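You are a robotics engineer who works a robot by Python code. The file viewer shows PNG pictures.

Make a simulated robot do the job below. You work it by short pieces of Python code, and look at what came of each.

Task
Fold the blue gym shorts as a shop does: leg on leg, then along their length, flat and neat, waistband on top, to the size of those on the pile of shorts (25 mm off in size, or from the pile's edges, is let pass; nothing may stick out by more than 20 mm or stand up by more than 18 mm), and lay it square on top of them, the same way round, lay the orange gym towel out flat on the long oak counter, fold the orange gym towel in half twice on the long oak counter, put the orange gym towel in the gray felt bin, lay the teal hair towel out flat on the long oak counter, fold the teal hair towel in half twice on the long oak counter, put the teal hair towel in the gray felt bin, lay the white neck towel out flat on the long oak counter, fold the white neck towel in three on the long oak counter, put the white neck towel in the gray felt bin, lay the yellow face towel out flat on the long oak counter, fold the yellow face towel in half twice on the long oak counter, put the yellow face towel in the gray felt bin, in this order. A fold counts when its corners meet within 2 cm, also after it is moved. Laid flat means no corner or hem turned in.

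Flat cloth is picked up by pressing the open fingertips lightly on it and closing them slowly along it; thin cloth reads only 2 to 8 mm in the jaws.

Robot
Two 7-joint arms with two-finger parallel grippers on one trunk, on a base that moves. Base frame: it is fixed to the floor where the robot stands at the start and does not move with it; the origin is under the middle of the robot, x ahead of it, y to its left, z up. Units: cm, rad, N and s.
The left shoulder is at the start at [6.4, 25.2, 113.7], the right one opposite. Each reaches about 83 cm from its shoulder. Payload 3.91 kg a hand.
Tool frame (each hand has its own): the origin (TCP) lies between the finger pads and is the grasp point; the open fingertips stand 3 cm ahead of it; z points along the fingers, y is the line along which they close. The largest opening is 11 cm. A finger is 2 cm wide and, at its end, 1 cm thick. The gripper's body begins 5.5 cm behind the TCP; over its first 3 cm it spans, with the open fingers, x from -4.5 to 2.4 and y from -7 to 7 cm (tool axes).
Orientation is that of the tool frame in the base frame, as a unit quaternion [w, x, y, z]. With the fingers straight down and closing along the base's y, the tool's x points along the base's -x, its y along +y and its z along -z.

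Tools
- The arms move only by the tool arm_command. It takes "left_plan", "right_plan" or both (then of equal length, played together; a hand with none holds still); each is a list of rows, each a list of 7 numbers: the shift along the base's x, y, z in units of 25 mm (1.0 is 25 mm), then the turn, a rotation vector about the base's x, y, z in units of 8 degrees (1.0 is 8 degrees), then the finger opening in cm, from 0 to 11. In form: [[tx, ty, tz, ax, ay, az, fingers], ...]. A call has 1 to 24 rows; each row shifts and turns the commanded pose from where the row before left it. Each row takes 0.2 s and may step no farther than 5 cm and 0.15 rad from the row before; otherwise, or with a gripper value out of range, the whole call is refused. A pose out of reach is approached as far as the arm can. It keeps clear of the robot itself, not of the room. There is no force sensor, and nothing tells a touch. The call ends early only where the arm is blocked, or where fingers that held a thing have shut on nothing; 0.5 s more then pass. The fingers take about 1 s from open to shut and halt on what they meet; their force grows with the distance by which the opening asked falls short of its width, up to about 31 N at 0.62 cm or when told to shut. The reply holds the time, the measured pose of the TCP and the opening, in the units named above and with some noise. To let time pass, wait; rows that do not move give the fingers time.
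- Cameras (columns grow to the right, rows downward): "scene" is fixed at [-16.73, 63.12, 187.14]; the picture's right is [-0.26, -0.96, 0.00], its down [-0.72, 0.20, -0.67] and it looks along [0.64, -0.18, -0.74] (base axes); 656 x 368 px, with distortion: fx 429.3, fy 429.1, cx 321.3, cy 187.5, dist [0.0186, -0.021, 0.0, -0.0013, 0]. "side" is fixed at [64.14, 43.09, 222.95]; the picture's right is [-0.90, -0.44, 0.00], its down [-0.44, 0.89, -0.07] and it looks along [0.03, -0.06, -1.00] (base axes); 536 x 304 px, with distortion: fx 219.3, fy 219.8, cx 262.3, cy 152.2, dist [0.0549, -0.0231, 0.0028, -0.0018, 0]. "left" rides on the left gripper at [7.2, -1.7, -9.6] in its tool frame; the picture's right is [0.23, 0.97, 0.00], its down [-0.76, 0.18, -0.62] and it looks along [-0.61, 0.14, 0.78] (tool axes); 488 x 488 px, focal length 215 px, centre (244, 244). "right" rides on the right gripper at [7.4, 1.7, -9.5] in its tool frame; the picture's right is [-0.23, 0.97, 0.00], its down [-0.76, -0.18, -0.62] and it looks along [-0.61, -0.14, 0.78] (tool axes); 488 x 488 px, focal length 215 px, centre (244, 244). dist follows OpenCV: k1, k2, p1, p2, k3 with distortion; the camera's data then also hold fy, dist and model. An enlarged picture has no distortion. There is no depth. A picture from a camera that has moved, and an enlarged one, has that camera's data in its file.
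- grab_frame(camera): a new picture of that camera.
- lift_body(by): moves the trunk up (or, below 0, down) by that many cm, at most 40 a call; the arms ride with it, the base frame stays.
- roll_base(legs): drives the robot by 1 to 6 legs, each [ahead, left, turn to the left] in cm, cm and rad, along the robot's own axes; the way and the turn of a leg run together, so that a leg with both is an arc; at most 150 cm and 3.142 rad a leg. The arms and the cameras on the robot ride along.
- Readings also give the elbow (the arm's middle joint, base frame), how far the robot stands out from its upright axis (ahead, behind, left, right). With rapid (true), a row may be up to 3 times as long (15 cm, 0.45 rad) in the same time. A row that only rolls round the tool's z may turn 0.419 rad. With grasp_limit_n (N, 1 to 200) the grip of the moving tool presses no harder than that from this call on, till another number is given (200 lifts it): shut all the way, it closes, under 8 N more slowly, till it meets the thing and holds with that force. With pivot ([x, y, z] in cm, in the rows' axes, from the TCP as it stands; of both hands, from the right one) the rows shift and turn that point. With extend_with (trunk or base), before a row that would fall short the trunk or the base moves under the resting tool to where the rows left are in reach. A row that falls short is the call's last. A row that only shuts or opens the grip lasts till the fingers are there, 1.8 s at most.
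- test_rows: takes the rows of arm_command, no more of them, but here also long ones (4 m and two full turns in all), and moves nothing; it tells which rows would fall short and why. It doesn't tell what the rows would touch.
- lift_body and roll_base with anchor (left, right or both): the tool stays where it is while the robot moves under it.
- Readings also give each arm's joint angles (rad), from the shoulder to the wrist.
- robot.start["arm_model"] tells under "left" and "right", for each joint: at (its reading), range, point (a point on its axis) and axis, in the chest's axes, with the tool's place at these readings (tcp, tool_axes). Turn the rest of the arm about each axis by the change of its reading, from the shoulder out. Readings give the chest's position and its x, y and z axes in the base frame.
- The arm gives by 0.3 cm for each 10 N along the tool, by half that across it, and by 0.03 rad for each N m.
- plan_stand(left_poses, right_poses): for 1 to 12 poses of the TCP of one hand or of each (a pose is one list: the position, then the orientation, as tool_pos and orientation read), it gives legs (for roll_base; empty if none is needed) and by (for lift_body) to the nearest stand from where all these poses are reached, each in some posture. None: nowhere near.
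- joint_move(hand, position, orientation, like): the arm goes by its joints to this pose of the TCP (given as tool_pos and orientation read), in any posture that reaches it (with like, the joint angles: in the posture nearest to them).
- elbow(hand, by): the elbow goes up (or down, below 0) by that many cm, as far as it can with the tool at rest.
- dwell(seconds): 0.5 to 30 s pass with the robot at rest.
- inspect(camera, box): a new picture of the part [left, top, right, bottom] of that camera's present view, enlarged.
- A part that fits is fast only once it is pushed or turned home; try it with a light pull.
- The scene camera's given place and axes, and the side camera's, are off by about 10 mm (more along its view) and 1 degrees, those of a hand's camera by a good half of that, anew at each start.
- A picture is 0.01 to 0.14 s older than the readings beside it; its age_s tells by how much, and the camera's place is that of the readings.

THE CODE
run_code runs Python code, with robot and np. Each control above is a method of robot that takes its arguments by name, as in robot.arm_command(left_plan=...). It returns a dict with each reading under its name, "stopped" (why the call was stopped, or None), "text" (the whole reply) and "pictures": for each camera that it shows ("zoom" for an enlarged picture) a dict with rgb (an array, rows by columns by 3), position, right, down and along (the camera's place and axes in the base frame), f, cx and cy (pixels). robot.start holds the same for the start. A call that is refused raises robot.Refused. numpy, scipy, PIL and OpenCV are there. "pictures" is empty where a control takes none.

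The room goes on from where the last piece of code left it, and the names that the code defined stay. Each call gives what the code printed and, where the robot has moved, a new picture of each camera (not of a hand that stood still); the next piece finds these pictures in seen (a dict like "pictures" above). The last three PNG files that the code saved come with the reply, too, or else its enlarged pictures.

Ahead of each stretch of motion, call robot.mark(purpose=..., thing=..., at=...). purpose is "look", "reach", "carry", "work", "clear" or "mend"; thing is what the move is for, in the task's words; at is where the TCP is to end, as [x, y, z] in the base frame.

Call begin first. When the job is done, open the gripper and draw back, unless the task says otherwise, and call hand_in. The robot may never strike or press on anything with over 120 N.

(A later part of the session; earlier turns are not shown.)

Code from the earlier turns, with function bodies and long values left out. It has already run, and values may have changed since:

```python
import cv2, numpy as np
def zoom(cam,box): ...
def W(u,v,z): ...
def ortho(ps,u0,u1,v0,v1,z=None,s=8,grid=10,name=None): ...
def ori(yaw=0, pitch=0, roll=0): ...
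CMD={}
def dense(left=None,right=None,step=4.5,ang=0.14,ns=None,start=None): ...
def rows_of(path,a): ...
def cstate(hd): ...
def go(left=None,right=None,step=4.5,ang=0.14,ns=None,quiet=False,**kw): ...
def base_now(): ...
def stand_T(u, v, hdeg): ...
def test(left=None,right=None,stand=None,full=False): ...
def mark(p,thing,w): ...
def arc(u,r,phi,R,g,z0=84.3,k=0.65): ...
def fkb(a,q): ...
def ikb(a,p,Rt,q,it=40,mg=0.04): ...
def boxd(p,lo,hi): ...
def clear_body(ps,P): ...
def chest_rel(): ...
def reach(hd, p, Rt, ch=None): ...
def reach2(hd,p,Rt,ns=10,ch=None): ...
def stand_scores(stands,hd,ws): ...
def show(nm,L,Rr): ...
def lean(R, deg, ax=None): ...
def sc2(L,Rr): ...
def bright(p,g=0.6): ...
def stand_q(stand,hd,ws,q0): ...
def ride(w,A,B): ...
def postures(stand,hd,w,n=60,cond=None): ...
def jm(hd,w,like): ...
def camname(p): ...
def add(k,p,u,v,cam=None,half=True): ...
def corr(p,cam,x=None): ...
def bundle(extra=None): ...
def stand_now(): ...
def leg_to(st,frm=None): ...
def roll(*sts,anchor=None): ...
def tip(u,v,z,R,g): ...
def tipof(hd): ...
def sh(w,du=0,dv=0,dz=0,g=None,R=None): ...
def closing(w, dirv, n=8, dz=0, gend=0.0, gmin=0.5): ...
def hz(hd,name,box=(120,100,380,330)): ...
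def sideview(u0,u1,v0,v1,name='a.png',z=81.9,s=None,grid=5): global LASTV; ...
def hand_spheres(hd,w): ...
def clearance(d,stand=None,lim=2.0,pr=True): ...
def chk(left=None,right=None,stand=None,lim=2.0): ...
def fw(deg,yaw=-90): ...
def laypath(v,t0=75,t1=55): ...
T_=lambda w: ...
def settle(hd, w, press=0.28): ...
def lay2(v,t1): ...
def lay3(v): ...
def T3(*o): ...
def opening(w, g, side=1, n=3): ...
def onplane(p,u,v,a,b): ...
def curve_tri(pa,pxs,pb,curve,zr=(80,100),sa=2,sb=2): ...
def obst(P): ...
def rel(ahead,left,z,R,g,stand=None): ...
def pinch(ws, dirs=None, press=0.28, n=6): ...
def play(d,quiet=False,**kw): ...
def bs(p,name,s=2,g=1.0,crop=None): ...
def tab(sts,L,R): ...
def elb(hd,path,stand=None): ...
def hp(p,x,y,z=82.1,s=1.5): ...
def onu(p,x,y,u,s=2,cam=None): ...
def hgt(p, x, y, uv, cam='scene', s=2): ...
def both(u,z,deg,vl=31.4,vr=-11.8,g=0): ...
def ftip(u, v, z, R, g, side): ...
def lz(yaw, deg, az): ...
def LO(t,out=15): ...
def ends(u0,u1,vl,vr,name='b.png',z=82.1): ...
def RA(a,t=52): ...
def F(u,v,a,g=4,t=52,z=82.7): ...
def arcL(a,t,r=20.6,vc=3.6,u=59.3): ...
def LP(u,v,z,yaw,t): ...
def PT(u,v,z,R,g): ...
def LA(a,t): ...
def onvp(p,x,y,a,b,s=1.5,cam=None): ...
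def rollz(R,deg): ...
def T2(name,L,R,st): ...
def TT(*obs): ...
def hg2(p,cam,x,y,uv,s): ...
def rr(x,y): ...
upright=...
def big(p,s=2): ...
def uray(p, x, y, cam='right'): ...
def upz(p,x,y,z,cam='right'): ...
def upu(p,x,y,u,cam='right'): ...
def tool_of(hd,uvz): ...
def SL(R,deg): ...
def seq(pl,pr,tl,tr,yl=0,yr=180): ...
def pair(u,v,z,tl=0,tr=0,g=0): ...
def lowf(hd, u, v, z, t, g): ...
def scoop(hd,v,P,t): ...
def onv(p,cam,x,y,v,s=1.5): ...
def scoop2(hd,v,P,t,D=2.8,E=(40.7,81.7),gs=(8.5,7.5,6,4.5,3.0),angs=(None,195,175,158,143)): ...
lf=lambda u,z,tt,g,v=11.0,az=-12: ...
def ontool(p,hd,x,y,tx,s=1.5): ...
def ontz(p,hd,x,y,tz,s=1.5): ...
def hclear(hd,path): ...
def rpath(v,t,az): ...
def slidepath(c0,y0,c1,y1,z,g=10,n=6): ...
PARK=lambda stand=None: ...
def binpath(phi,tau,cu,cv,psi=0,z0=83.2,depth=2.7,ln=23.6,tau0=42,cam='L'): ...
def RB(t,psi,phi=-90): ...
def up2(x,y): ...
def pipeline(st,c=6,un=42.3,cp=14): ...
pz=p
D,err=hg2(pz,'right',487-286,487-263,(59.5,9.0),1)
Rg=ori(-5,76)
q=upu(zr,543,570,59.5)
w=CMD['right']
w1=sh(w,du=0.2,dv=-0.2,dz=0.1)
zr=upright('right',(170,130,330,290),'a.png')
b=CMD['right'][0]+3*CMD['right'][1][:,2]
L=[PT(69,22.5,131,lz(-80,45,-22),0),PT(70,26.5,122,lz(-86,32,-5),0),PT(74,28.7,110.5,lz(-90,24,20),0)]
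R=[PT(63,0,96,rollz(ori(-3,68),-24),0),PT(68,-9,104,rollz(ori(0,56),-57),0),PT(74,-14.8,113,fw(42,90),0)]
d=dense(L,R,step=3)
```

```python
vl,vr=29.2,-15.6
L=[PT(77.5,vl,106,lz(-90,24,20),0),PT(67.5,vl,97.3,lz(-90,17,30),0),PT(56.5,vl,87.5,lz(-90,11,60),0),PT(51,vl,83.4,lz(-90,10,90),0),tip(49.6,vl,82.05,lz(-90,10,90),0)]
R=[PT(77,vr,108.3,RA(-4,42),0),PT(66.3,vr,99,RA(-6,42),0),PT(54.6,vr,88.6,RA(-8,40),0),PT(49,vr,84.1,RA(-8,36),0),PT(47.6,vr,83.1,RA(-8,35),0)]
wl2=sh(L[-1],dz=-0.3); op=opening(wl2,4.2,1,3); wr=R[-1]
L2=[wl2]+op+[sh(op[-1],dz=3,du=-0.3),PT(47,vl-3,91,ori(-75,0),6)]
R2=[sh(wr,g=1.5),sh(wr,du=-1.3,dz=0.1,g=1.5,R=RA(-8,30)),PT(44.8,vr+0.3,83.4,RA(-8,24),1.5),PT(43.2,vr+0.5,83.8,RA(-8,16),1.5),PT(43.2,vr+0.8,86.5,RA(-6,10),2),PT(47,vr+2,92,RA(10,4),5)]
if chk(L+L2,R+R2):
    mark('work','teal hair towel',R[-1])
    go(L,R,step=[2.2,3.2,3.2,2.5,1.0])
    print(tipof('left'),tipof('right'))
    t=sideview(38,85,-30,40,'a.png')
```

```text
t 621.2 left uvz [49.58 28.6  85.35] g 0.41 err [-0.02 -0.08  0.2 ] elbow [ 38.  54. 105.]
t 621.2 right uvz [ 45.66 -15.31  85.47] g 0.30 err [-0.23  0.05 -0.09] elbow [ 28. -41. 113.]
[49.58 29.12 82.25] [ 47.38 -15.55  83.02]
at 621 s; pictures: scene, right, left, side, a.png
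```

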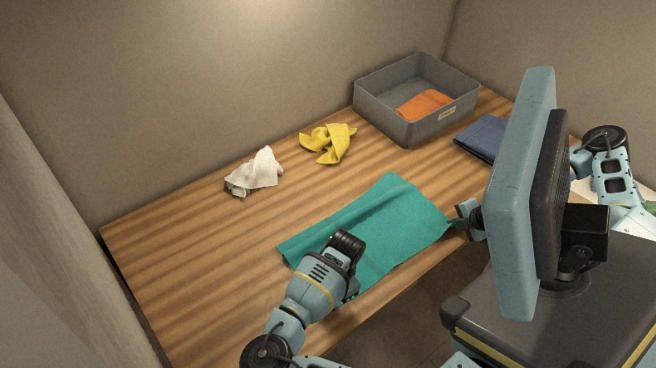

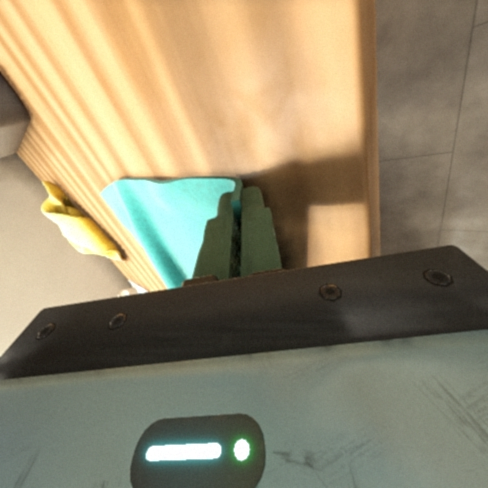

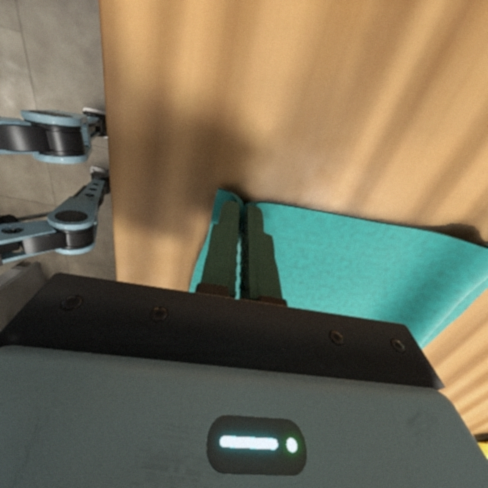

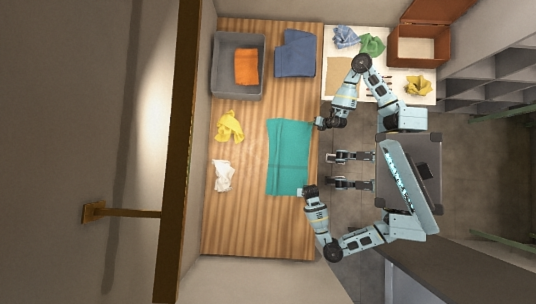

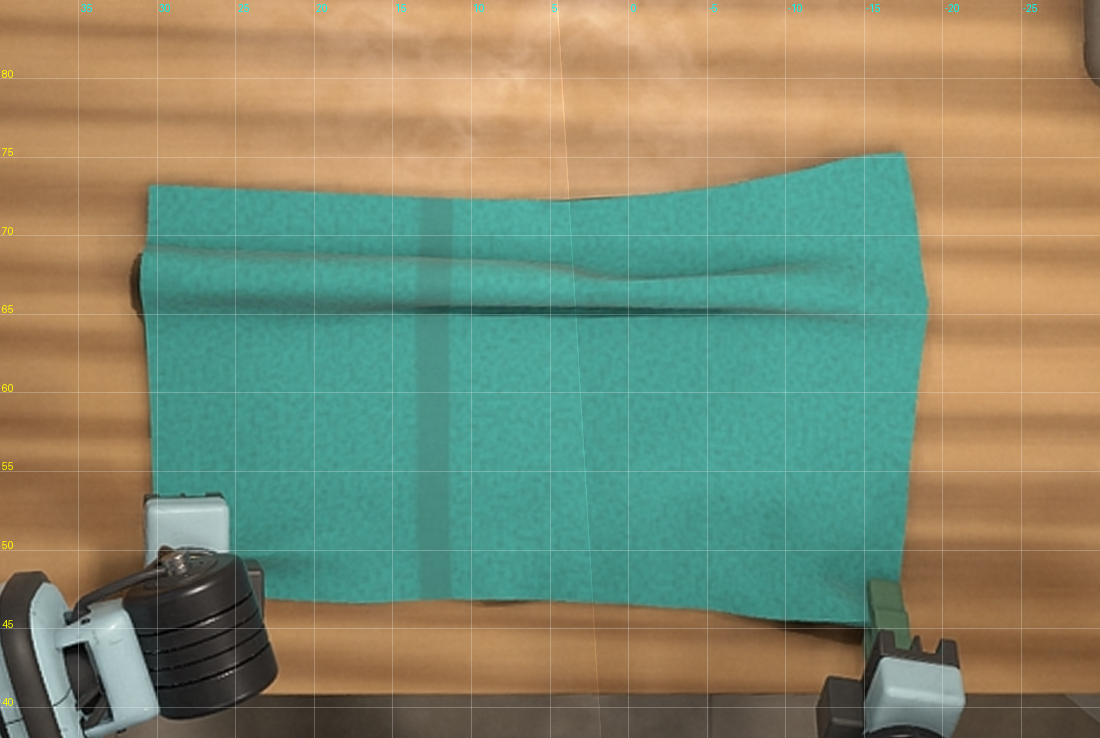

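```python
L=[tip(45.6,vl,82.4,lz(-90,10,90),0)]; R=[PT(43.6,vr,83.0,RA(-6,22),0)]
if chk(L,R):
    mark('work','teal hair towel',R[-1])
    go(L,R,step=0.8)
    t=sideview(36,83,-30,40,'a.png')
    p2=zoom('scene',(260,160,470,320)); bs(p2,'b.png',2,1.3)
```

```text
t 622.8 left uvz [45.57 28.62 85.59] g 0.41 err [-0.03 -0.06  0.09] elbow [ 37.  55. 105.]
t 622.8 right uvz [ 42.22 -15.48  85.73] g 0.30 err [-0.26  0.   -0.05] elbow [ 27. -42. 114.]
at 623 s; pictures: scene, right, left, side, a.png, b.png
```

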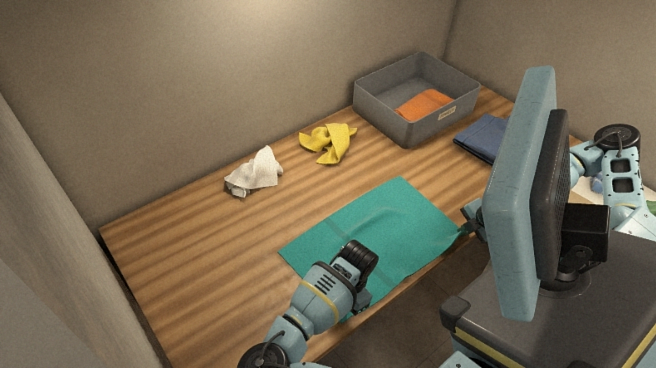

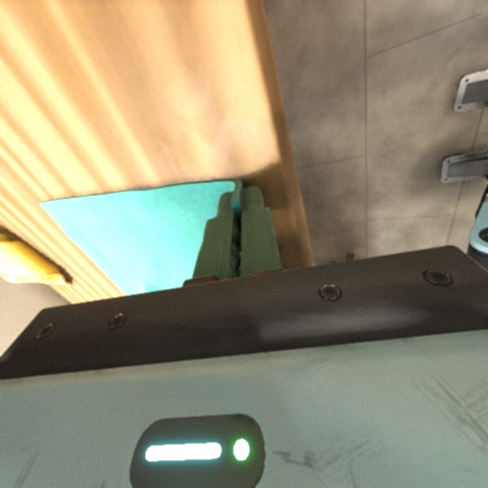

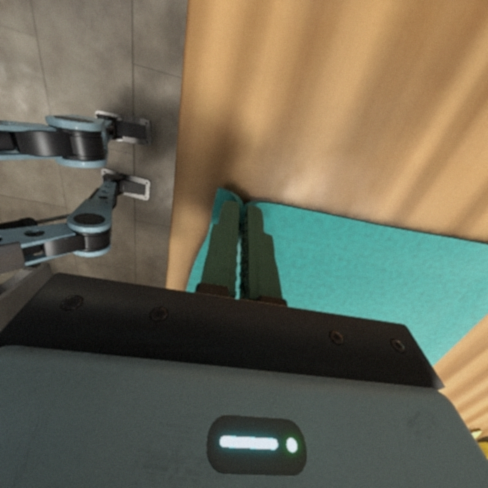

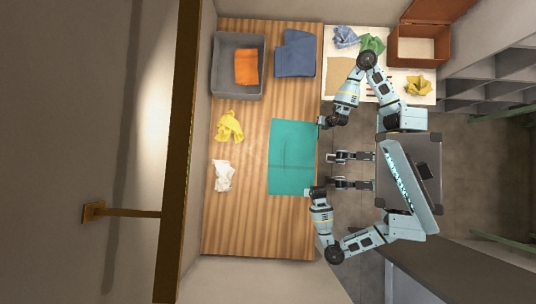

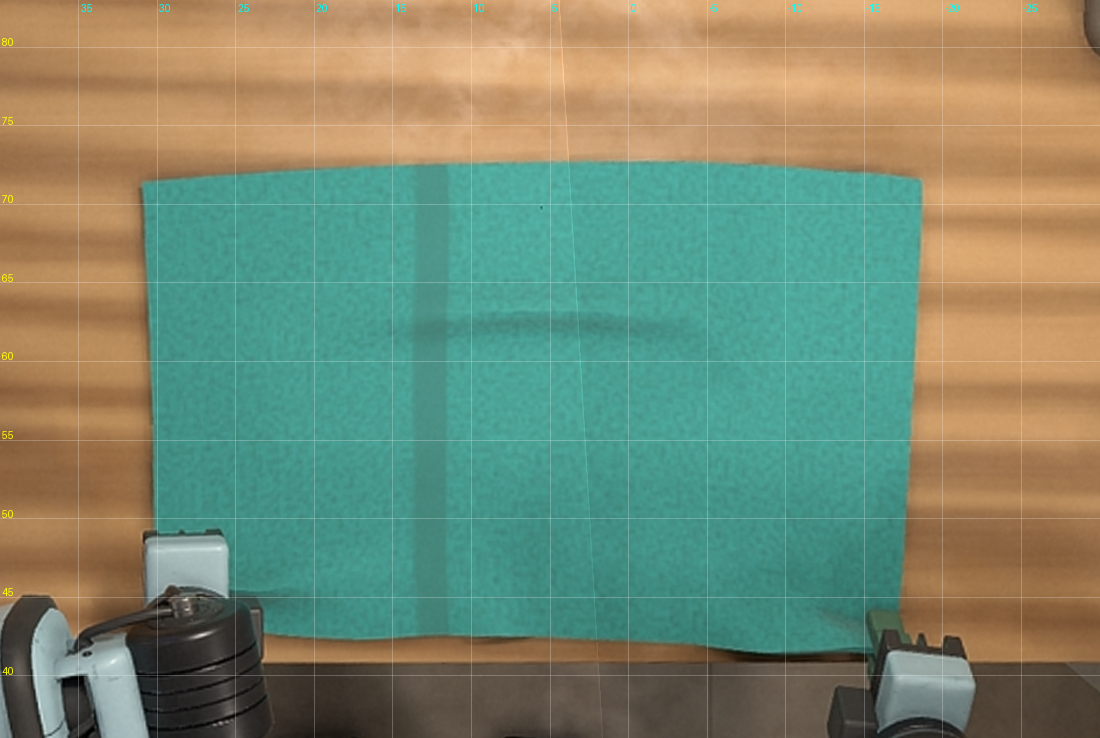

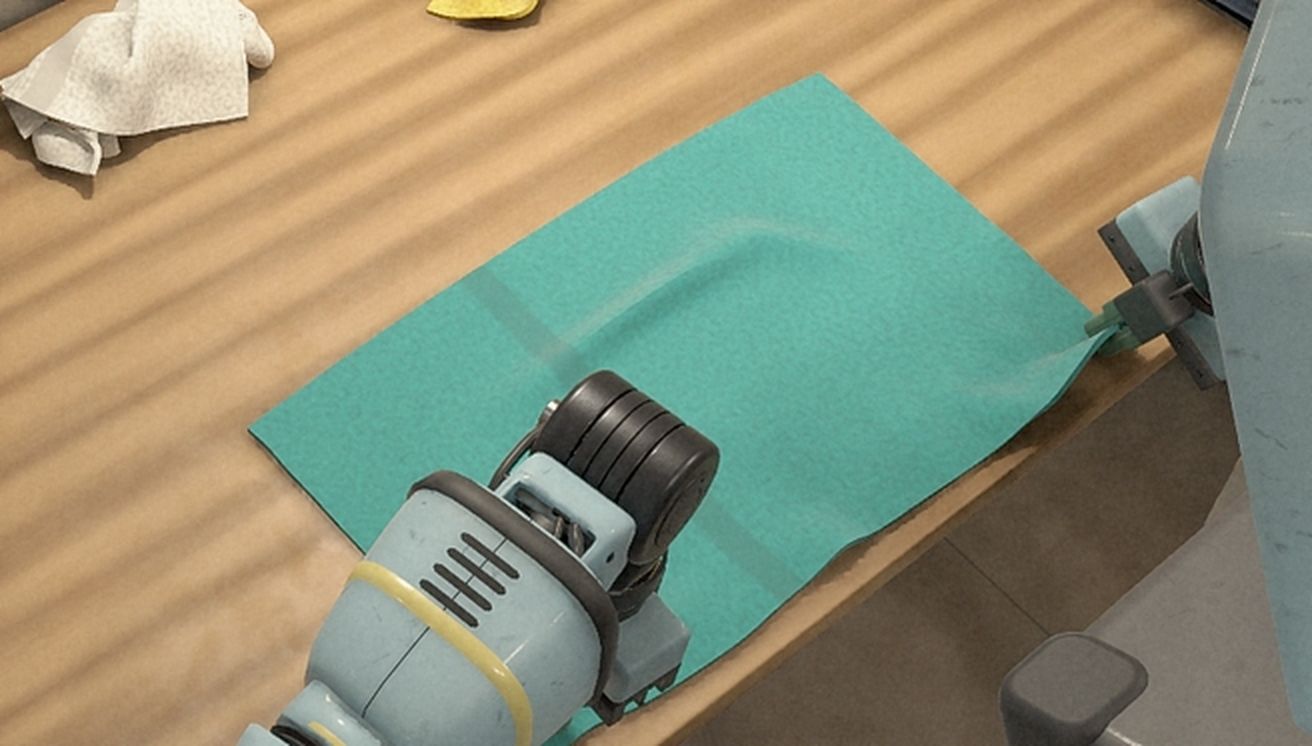

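```python
vl,vr=29.7,-16.4
wl=tip(45.3,vl,82.2,lz(-90,10,90),0); wl2=sh(wl,dz=-0.42); op=opening(wl2,4.2,1,3)
wr=PT(43.4,vr,82.9,RA(-6,22),0)
L=[wl,wl2]+op+[sh(op[-1],dz=3,du=-0.3),PT(44,vl-2,91,ori(-80,0),5.5)]
R=[wr,wr,sh(wr,g=1.5,du=-0.3),PT(41.6,vr,83.0,RA(-6,18),1.5),PT(39.6,vr+0.2,83.4,RA(-6,12),1.8),PT(39.6,vr+0.5,86.3,RA(-4,8),2.2),PT(43,vr+1,92,RA(5,4),5)]
if chk(L,R):
    mark('clear','teal hair towel',L[-1])
    go(L,R,step=[0.4,2,2,2,2,3,4])
    t=sideview(36,83,-30,40,'a.png')
    p2=zoom('scene',(260,160,470,320)); bs(p2,'b.png',2,1.3)
```

```text
t 626.0 left uvz [43.89 27.61 94.09] g 5.47 err [-0.11 -0.09  0.09] elbow [ 36.  57. 109.]
t 626.0 right uvz [ 42.59 -15.42  94.91] g 5.05 err [-0.2  -0.   -0.08] elbow [ 26. -42. 118.]
at 626 s; pictures: scene, right, left, side, a.png, b.png
```

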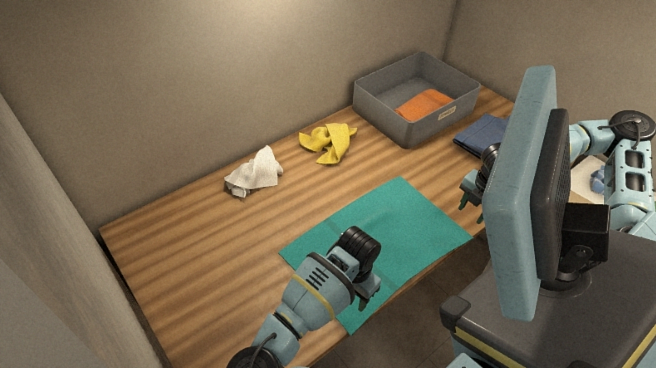

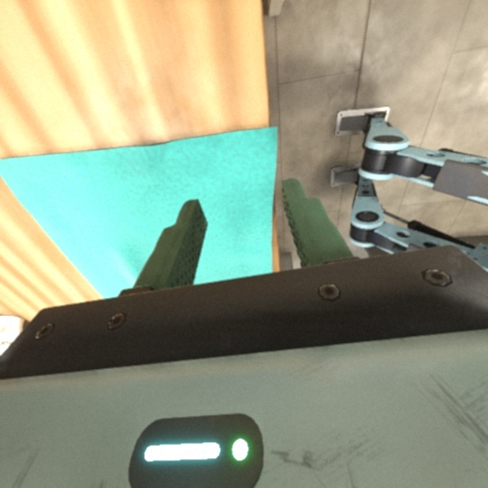

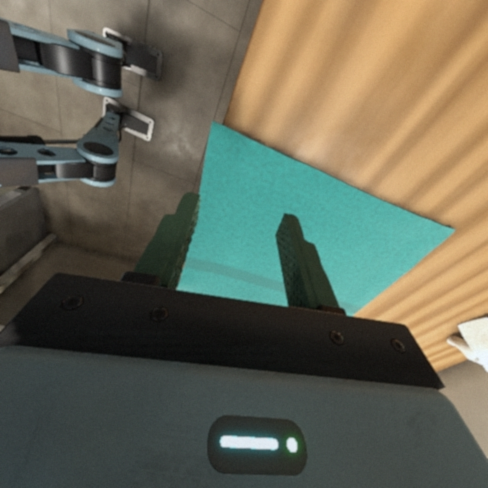

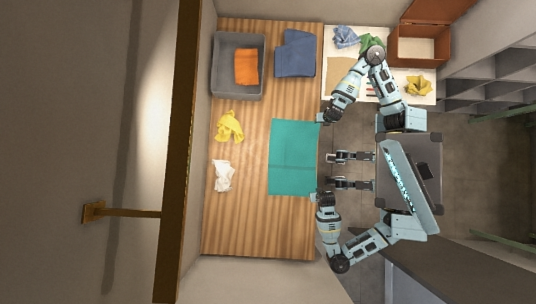

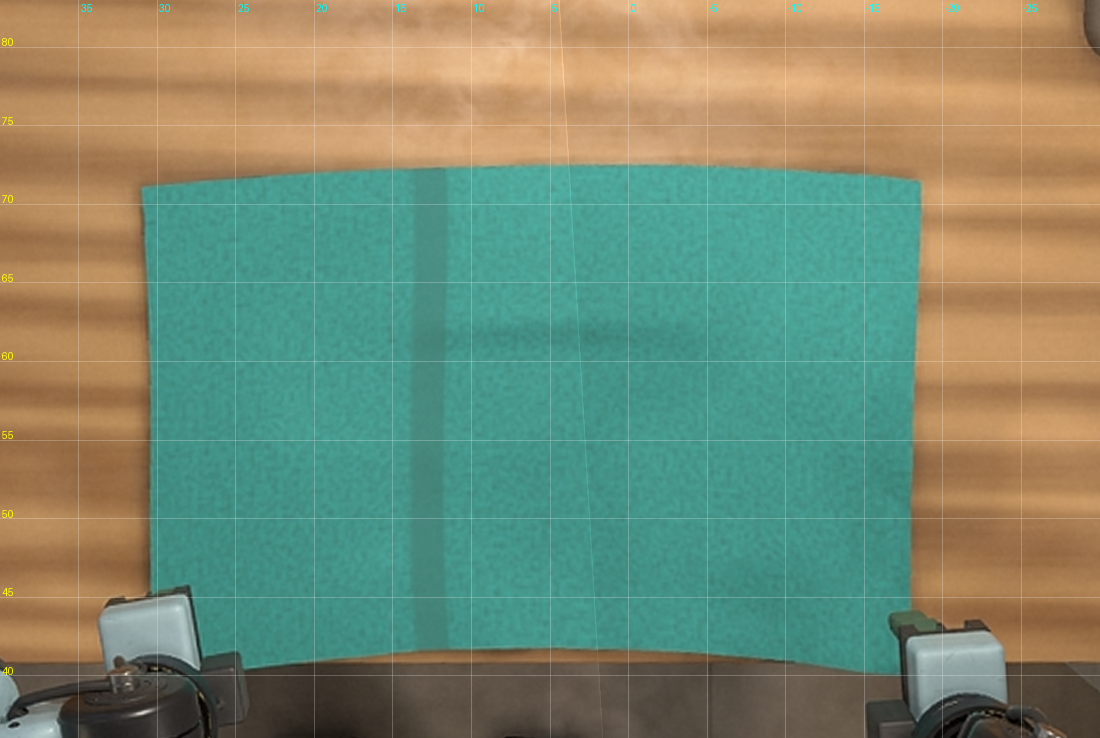

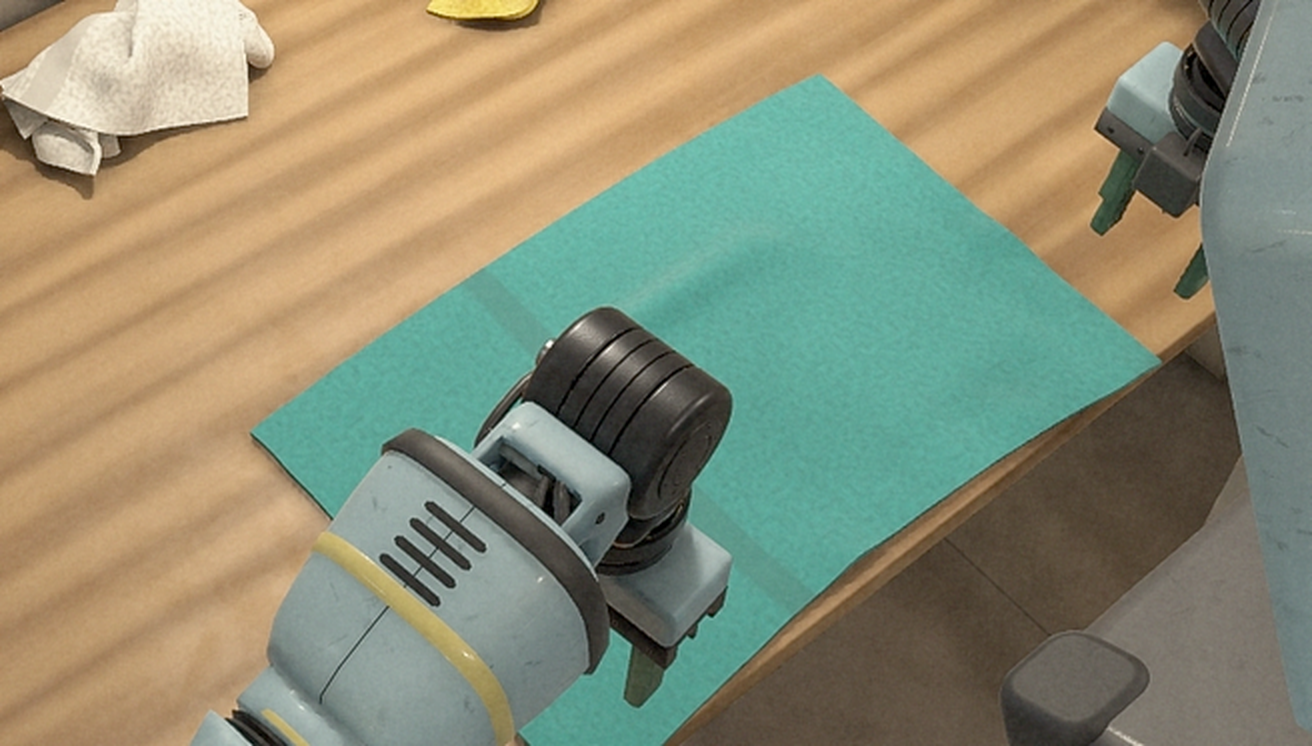

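```python
Rl2=ori(0,15);Rr=ori(180,-15)
L=[PT(58,27,90,ori(-35,10),6.4),tip(68.6,25.9,84,Rl2,6.4),tip(69,25.9,81.85,Rl2,6.4),tip(71.7,26,81.85,Rl2,6.4),tip(71.5,25.5,85,Rl2,6.4),PT(58,18,90,ori(0,5),6.4)]
R=[PT(58,-14.5,91,ori(140,-10),6.4),tip(68.8,-13.6,84,Rr,6.4),tip(69.2,-13.6,81.9,Rr,6.4),tip(71.9,-13.7,81.9,Rr,6.4),tip(71.7,-13.2,85,Rr,6.4),PT(71,-6,89,Rr,6.4)]
if chk(L,R):
    mark('work','teal hair towel',R[3])
    go(L[:3],R[:3],step=[4.5,4,1.2]); print(tipof('left'),tipof('right'))
    go(L[3:],R[3:],step=[0.8,2,4])
    t=sideview(36,83,-30,40,'a.png')
```

```text
t 629.3 left uvz [68.08 25.87 85.15] g 6.37 err [-0.14 -0.03  0.18] elbow [ 41.  47. 104.]
t 629.3 right uvz [ 68.21 -13.51  85.16] g 6.46 err [-0.21  0.09  0.14] elbow [ 39. -30. 114.]
[68.86 25.88 82.03] [ 69.   -13.51  82.04]
t 631.8 left uvz [57.64 17.99 93.12] g 6.37 err [-0.1  -0.01  0.13] elbow [ 42.  45. 107.]
t 631.8 right uvz [69.95 -5.96 91.78] g 6.46 err [-0.27  0.04 -0.12] elbow [ 41. -25. 117.]
at 632 s; pictures: scene, right, left, side, a.png
```

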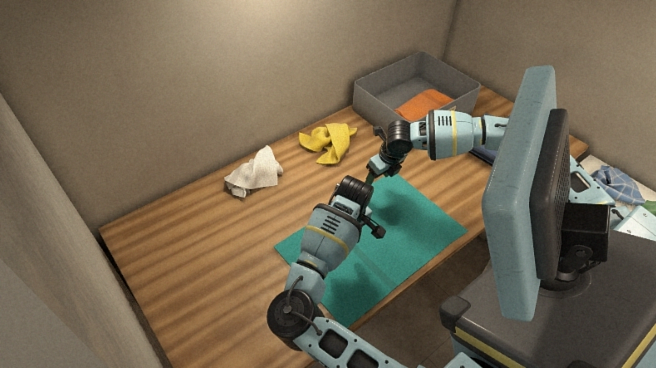

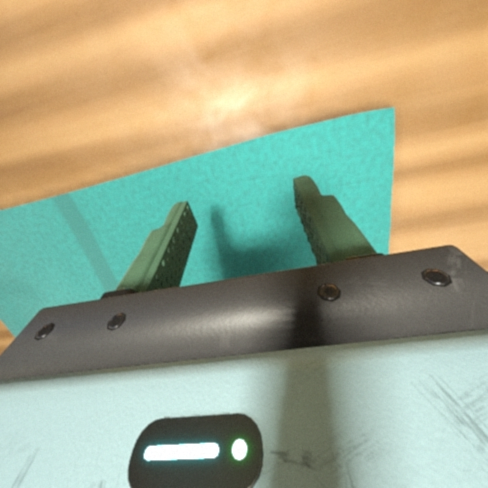

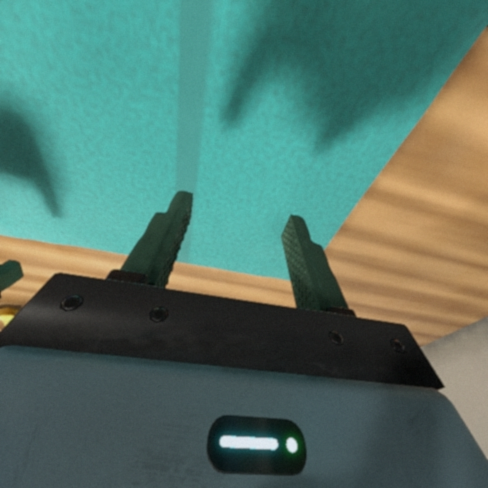

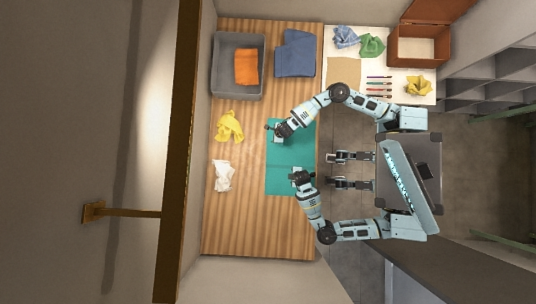

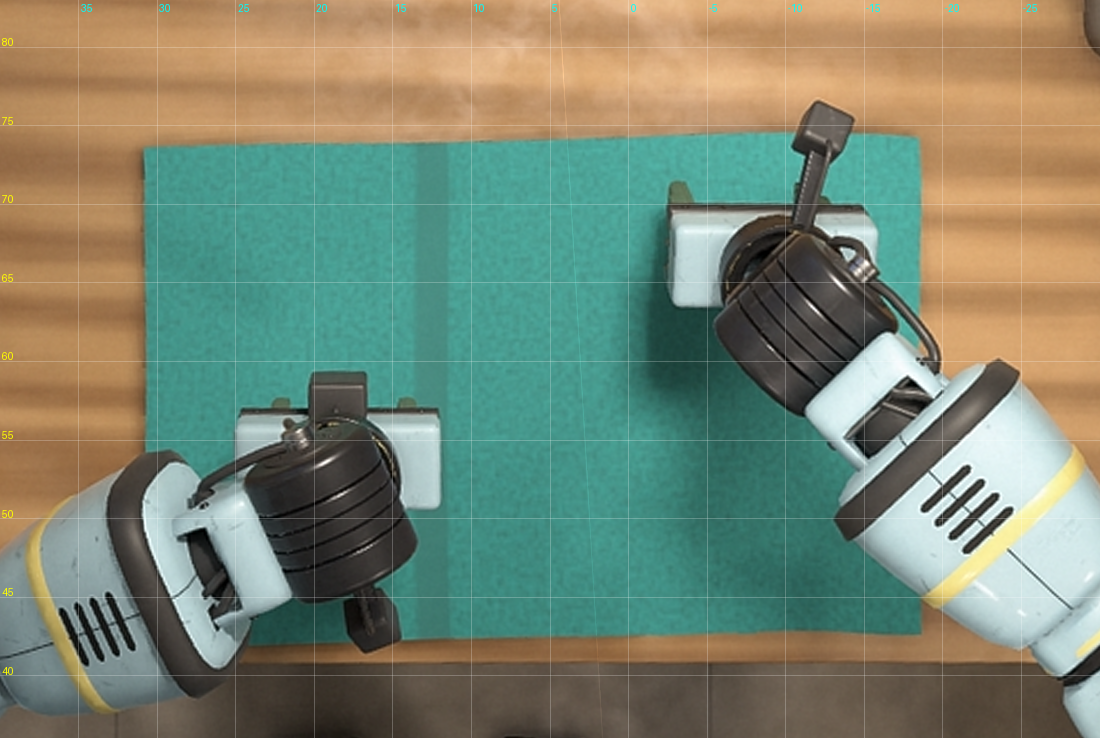

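```python
Rl=ori(0,0)
def f1path(vs,pr,un=37.5,du=27.0,h=21.5,tl=15,tr=25,z0=82.3):
    Rr_=ori(180,pr)
    def pair(v,z,k): return PT(un,v,z,SL(Rl,tl*k),0),PT(un+du,v+0.1,z+0.25,SL(Rr_,tr*(0.4+0.6*k)),0)
    P=[pair(vs,z0+h+1.8,0),pair(vs-1.7,z0+h-0.4,.08),pair(vs-11.5,z0+h-10.6,.6),pair(vs-h+2.3,z0+3,.95),pair(vs-h-0.7,z0+0.6,1)]
    return [p[0] for p in P],[p[1] for p in P]
for st,vs in[((-2,17,0),27),((-2,17,0),25),((-1,18,0),27),((-3,19,0),27)]:
    for pr in(-15,-25):
        L,R=f1path(vs,pr); r=test(L,R,stand=st); print(st,vs,pr,r[:230] if 'short' in r else 'OK',elb('left',L,st)[0])
```

```text
(-2, 17, 0) 27 -15 right hand would fall short: row 1 (row 1: the arm would meet the robot's body; short by 2.0 cm and 0.017 rad; another posture of the arm reaches the last pose; with exte [34.0, 57.0, 122.0]
(-2, 17, 0) 27 -25 OK [34.0, 57.0, 122.0]
(-2, 17, 0) 25 -15 left hand would fall short: row 5 (row 5: the arm would meet the robot's body; short by 2.0 cm and 0.0 rad; no clear posture reaches the last pose from here; it does with [34.0, 55.0, 122.0]
(-2, 17, 0) 25 -25 left hand would fall short: row 5 (row 5: the arm would meet the robot's body; short by 2.0 cm and 0.0 rad; no clear posture reaches the last pose from here; it does with [34.0, 55.0, 122.0]
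(-1, 18, 0) 27 -15 left hand would fall short: row 5 (row 5: the arm would meet the robot's body; short by 1.0 cm and 0.0 rad; no clear posture reaches the last pose from here; it does with [35.0, 57.0, 122.0]
(-1, 18, 0) 27 -25 left hand would fall short: row 5 (row 5: the arm would meet the robot's body; short by 1.0 cm and 0.0 rad; no clear posture reaches the last pose from here; it does with [35.0, 57.0, 122.0]
(-3, 19, 0) 27 -15 left hand would fall short: row 5 (row 5: the arm would meet the robot's body; short by 2.9 cm and 0.017 rad; no clear posture reaches the last pose from here; it does wi | right hand would fall short: row 1 (row 1: the arm would  [33.0, 57.0, 122.0]
(-3, 19, 0) 27 -25 left hand would fall short: row 5 (row 5: the arm would meet the robot's body; short by 2.9 cm and 0.017 rad; no clear posture reaches the last pose from here; it does wi [33.0, 57.0, 122.0]
at 632 s; pictures: scene, side
```

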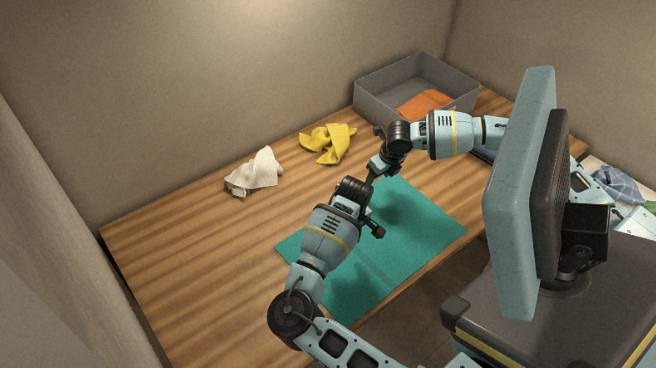

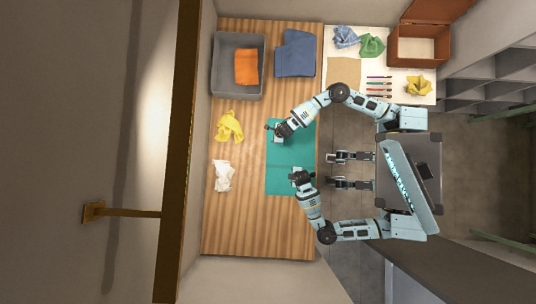

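```python
import inspect as I
sideview(36,112,-28,40,'a.png')
pl=hz('left','b.png',(60,60,430,430)); pr_=hz('right','c.png',(60,60,430,430))
print(cstate('left'),cstate('right'),stand_now())
```

```text
left uvz [57.64 17.99 93.12] g 6.37 err [-0.1  -0.01  0.13] elbow [ 42.  45. 107.] right uvz [69.95 -5.96 91.78] g 6.46 err [-0.27  0.04 -0.12] elbow [ 41. -25. 117.] (np.float64(3.1), np.float64(11.52), np.float64(0.29))
at 632 s; pictures: a.png, b.png, c.png
```

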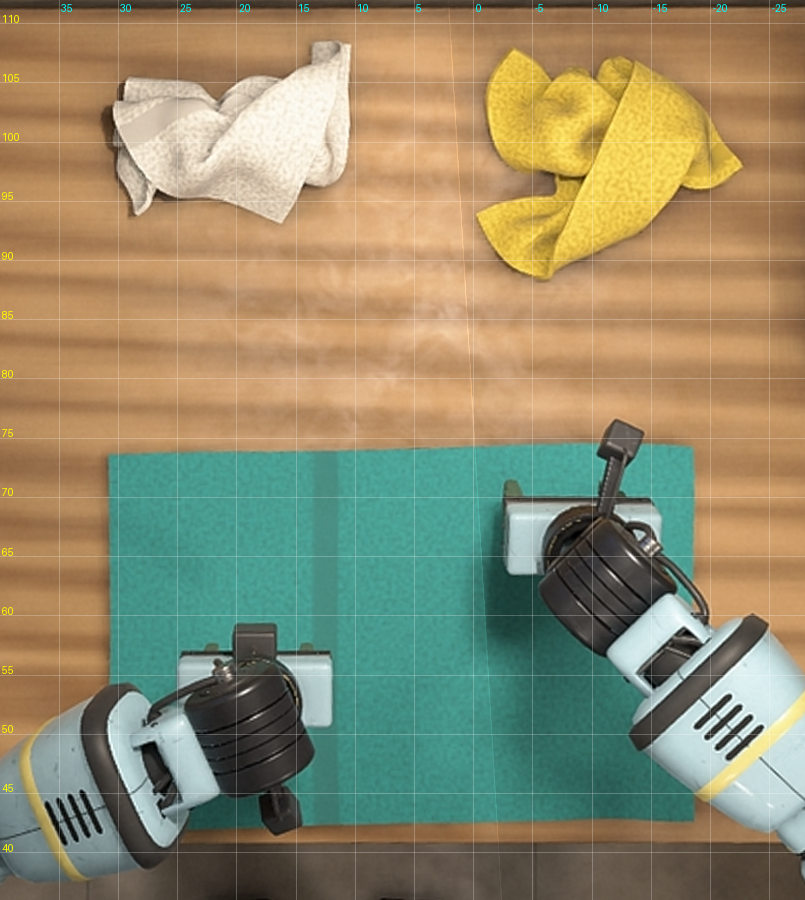

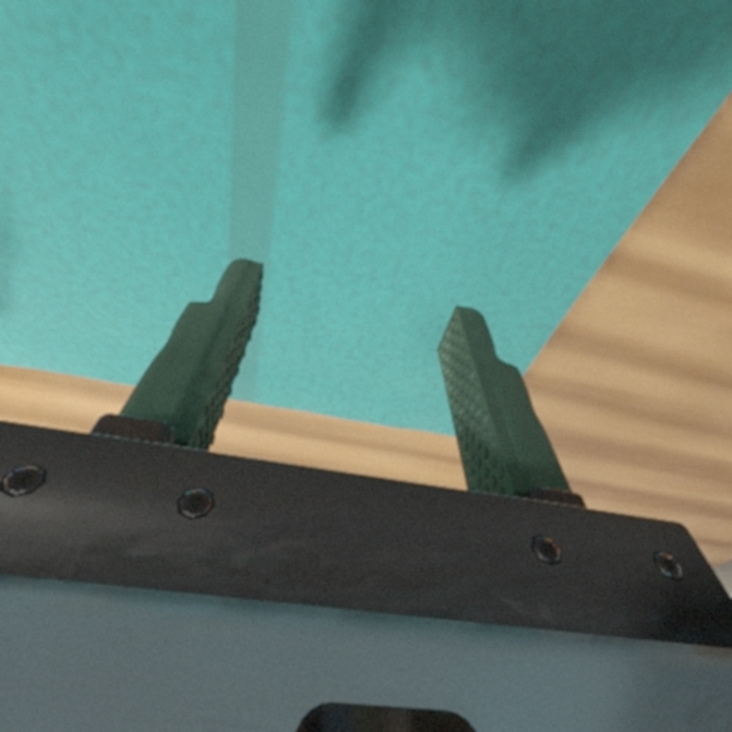

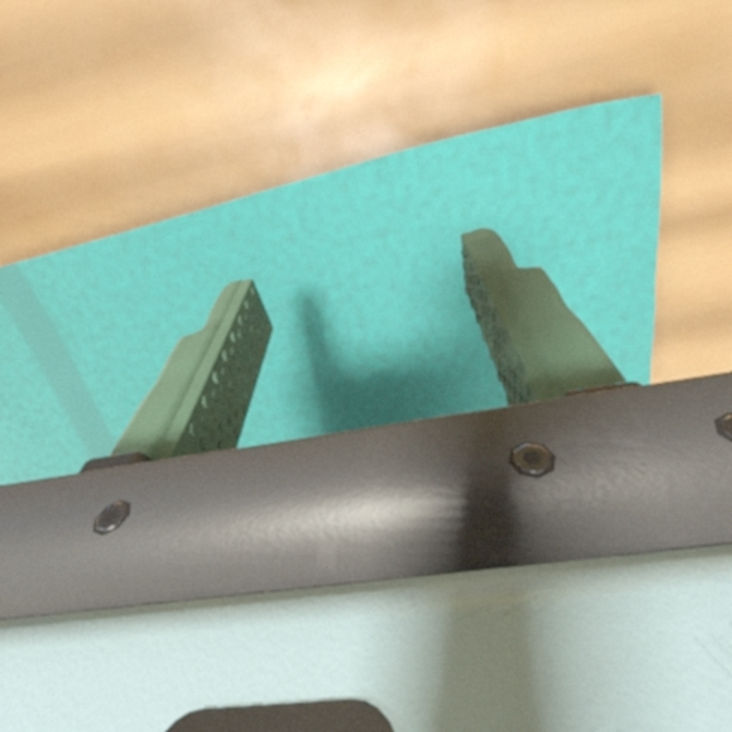

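```python
L=[tip(46.5,8,86,Rl,6.4),tip(44.7,6.4,82.7,Rl,6.4)]; R_=[tip(71.7,5,85.5,Rr,6.4),tip(71.7,6.55,82.7,Rr,6.4)]
if chk(L,R_):
    mark('reach','teal hair towel',L[-1]); go(L,R_)
    pl=hz('left','b.png',(40,60,450,470)); pr_=hz('right','c.png',(40,60,450,470))
    print(tipof('left'),tipof('right'))
    ortho([corr(zoom('left',(0,0,488,488)),'left')],38,58,-8,20,z=82,s=30,grid=2,name='b.png')
    ortho([corr(zoom('right',(0,0,488,488)),'right')],60,80,-8,20,z=82,s=30,grid=2,name='c.png')
```

```text
t 633.8 left uvz [44.64  6.37 85.8 ] g 6.37 err [-0.06 -0.03  0.1 ] elbow [ 41.  37. 103.]
t 633.8 right uvz [70.7   6.58 85.74] g 6.46 err [-0.22  0.03 -0.08] elbow [ 43. -13. 112.]
[44.64  6.37 82.8 ] [71.49  6.58 82.62]
at 634 s; pictures: scene, right, left, side, b.png, c.png
```

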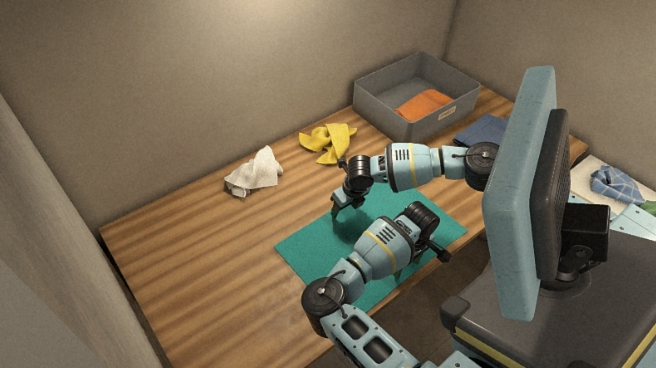

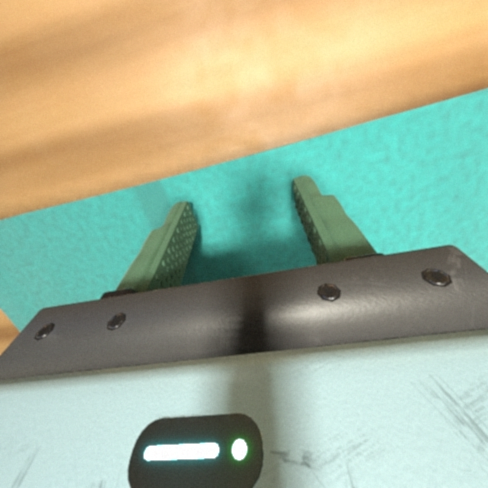

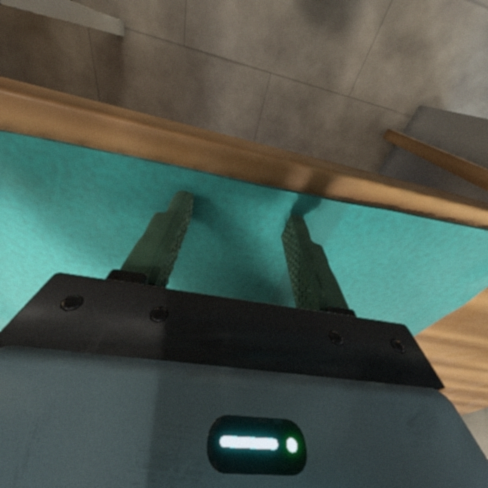

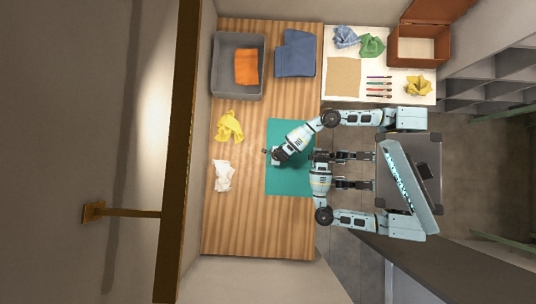

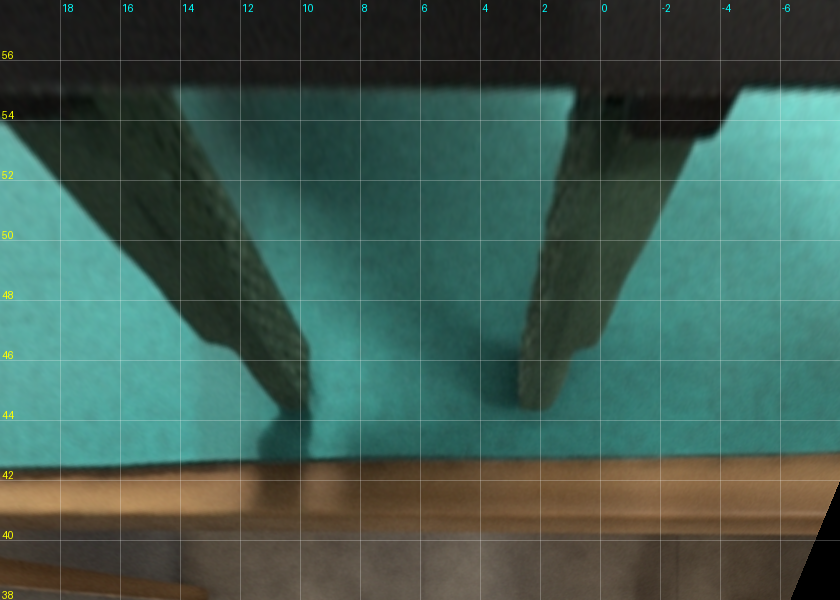

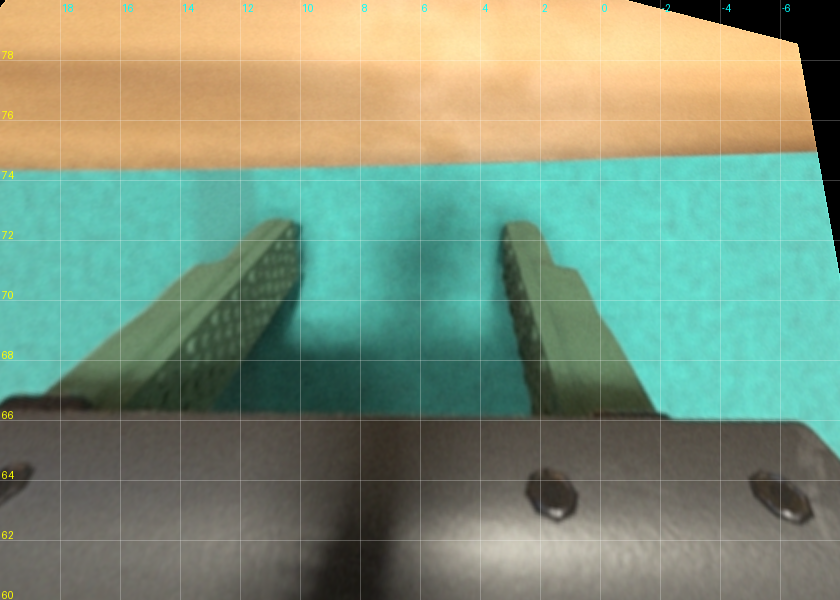

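```python
wl=tip(44.7,6.45,81.8,Rl,6.4); wr=tip(71.9,6.5,81.8,Rr,6.4)
mark('reach','teal hair towel',wl); go([wl],[wr])
pinch({'left':wl,'right':wr})
pl=hz('left','b.png',(100,100,390,390)); pr_=hz('right','c.png',(100,100,390,390))
```

```text
t 634.6 left uvz [44.7   6.49 85.02] g 6.37 err [-0.    0.04  0.22] elbow [ 41.  37. 102.]
t 634.6 right uvz [70.85  6.51 85.14] g 6.46 err [-0.27  0.01  0.22] elbow [ 43. -13. 112.]
t 637.8 left uvz [44.74  6.48 85.05] g 0.70 err [0.04 0.03 0.31] elbow [ 41.  37. 102.] tip [44.75  6.5  82.05]
t 637.8 right uvz [70.78  6.68 85.14] g 0.41 err [-0.34  0.18  0.28] elbow [ 43. -13. 112.] tip [71.55  6.69 82.02]
at 638 s; pictures: scene, right, left, side, b.png, c.png
```

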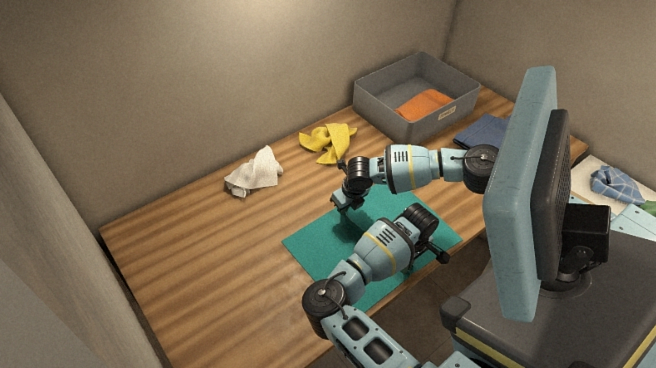

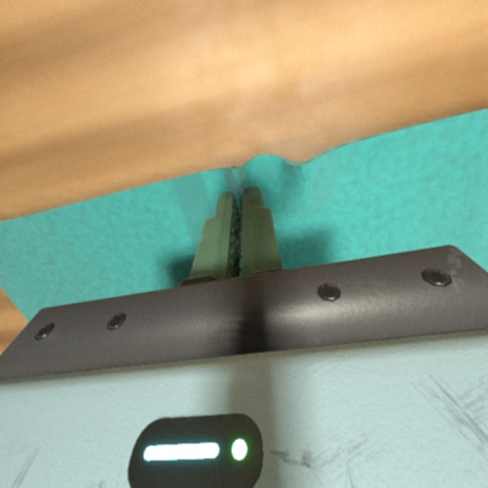

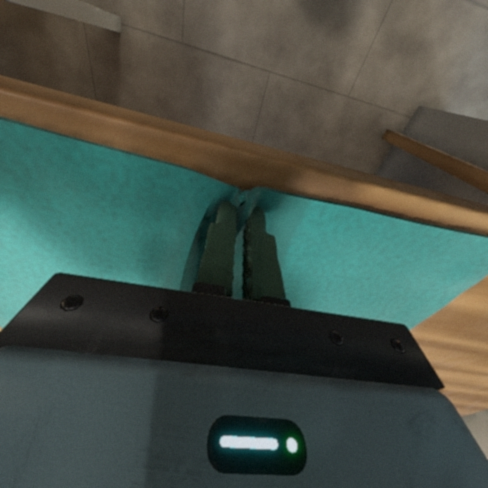

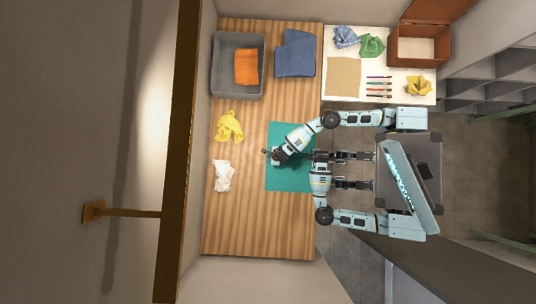

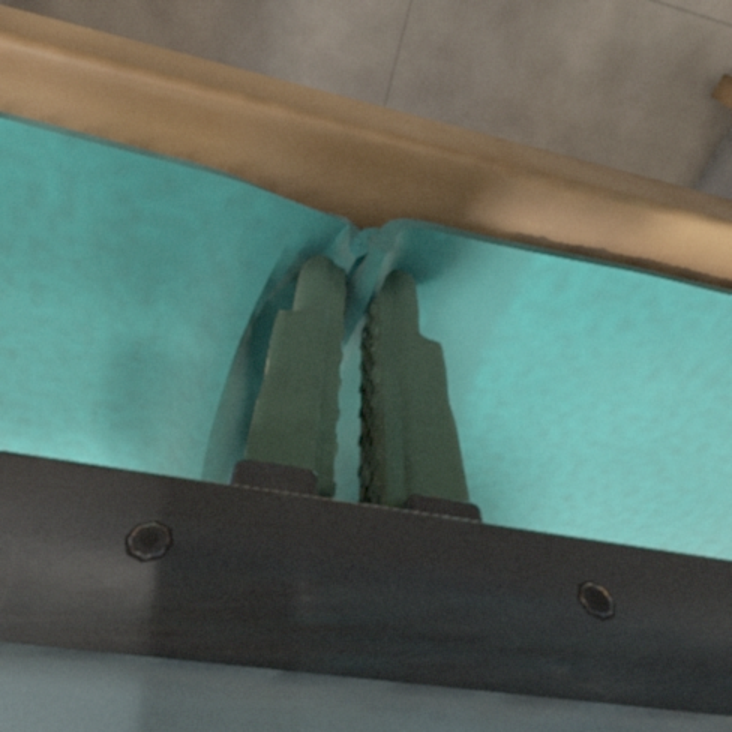

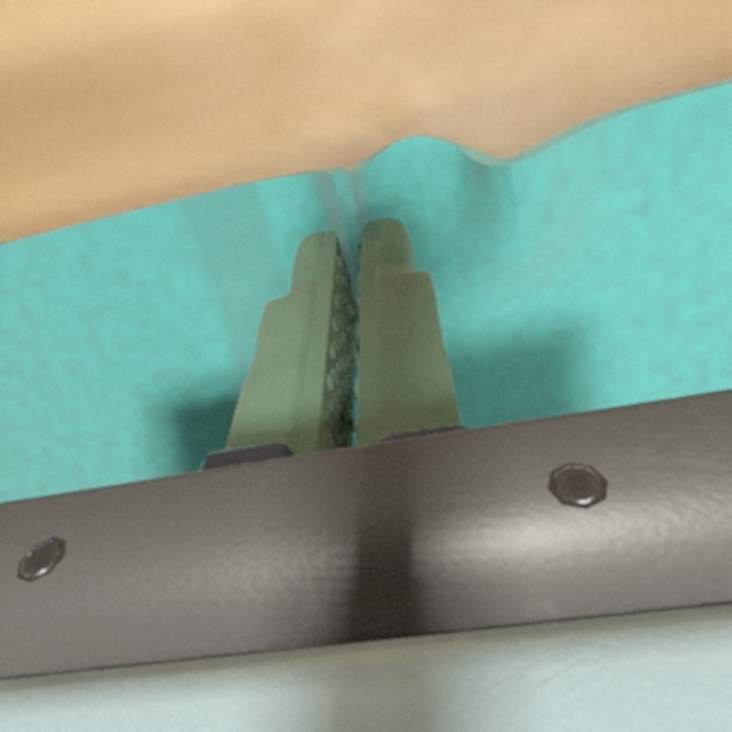

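```python
sideview(36,80,-24,36,'a.png')
p=zoom('left',(190,150,300,260)); bs(p,'b.png',2,1.5)
```

```text
at 638 s; pictures: a.png, b.png
```

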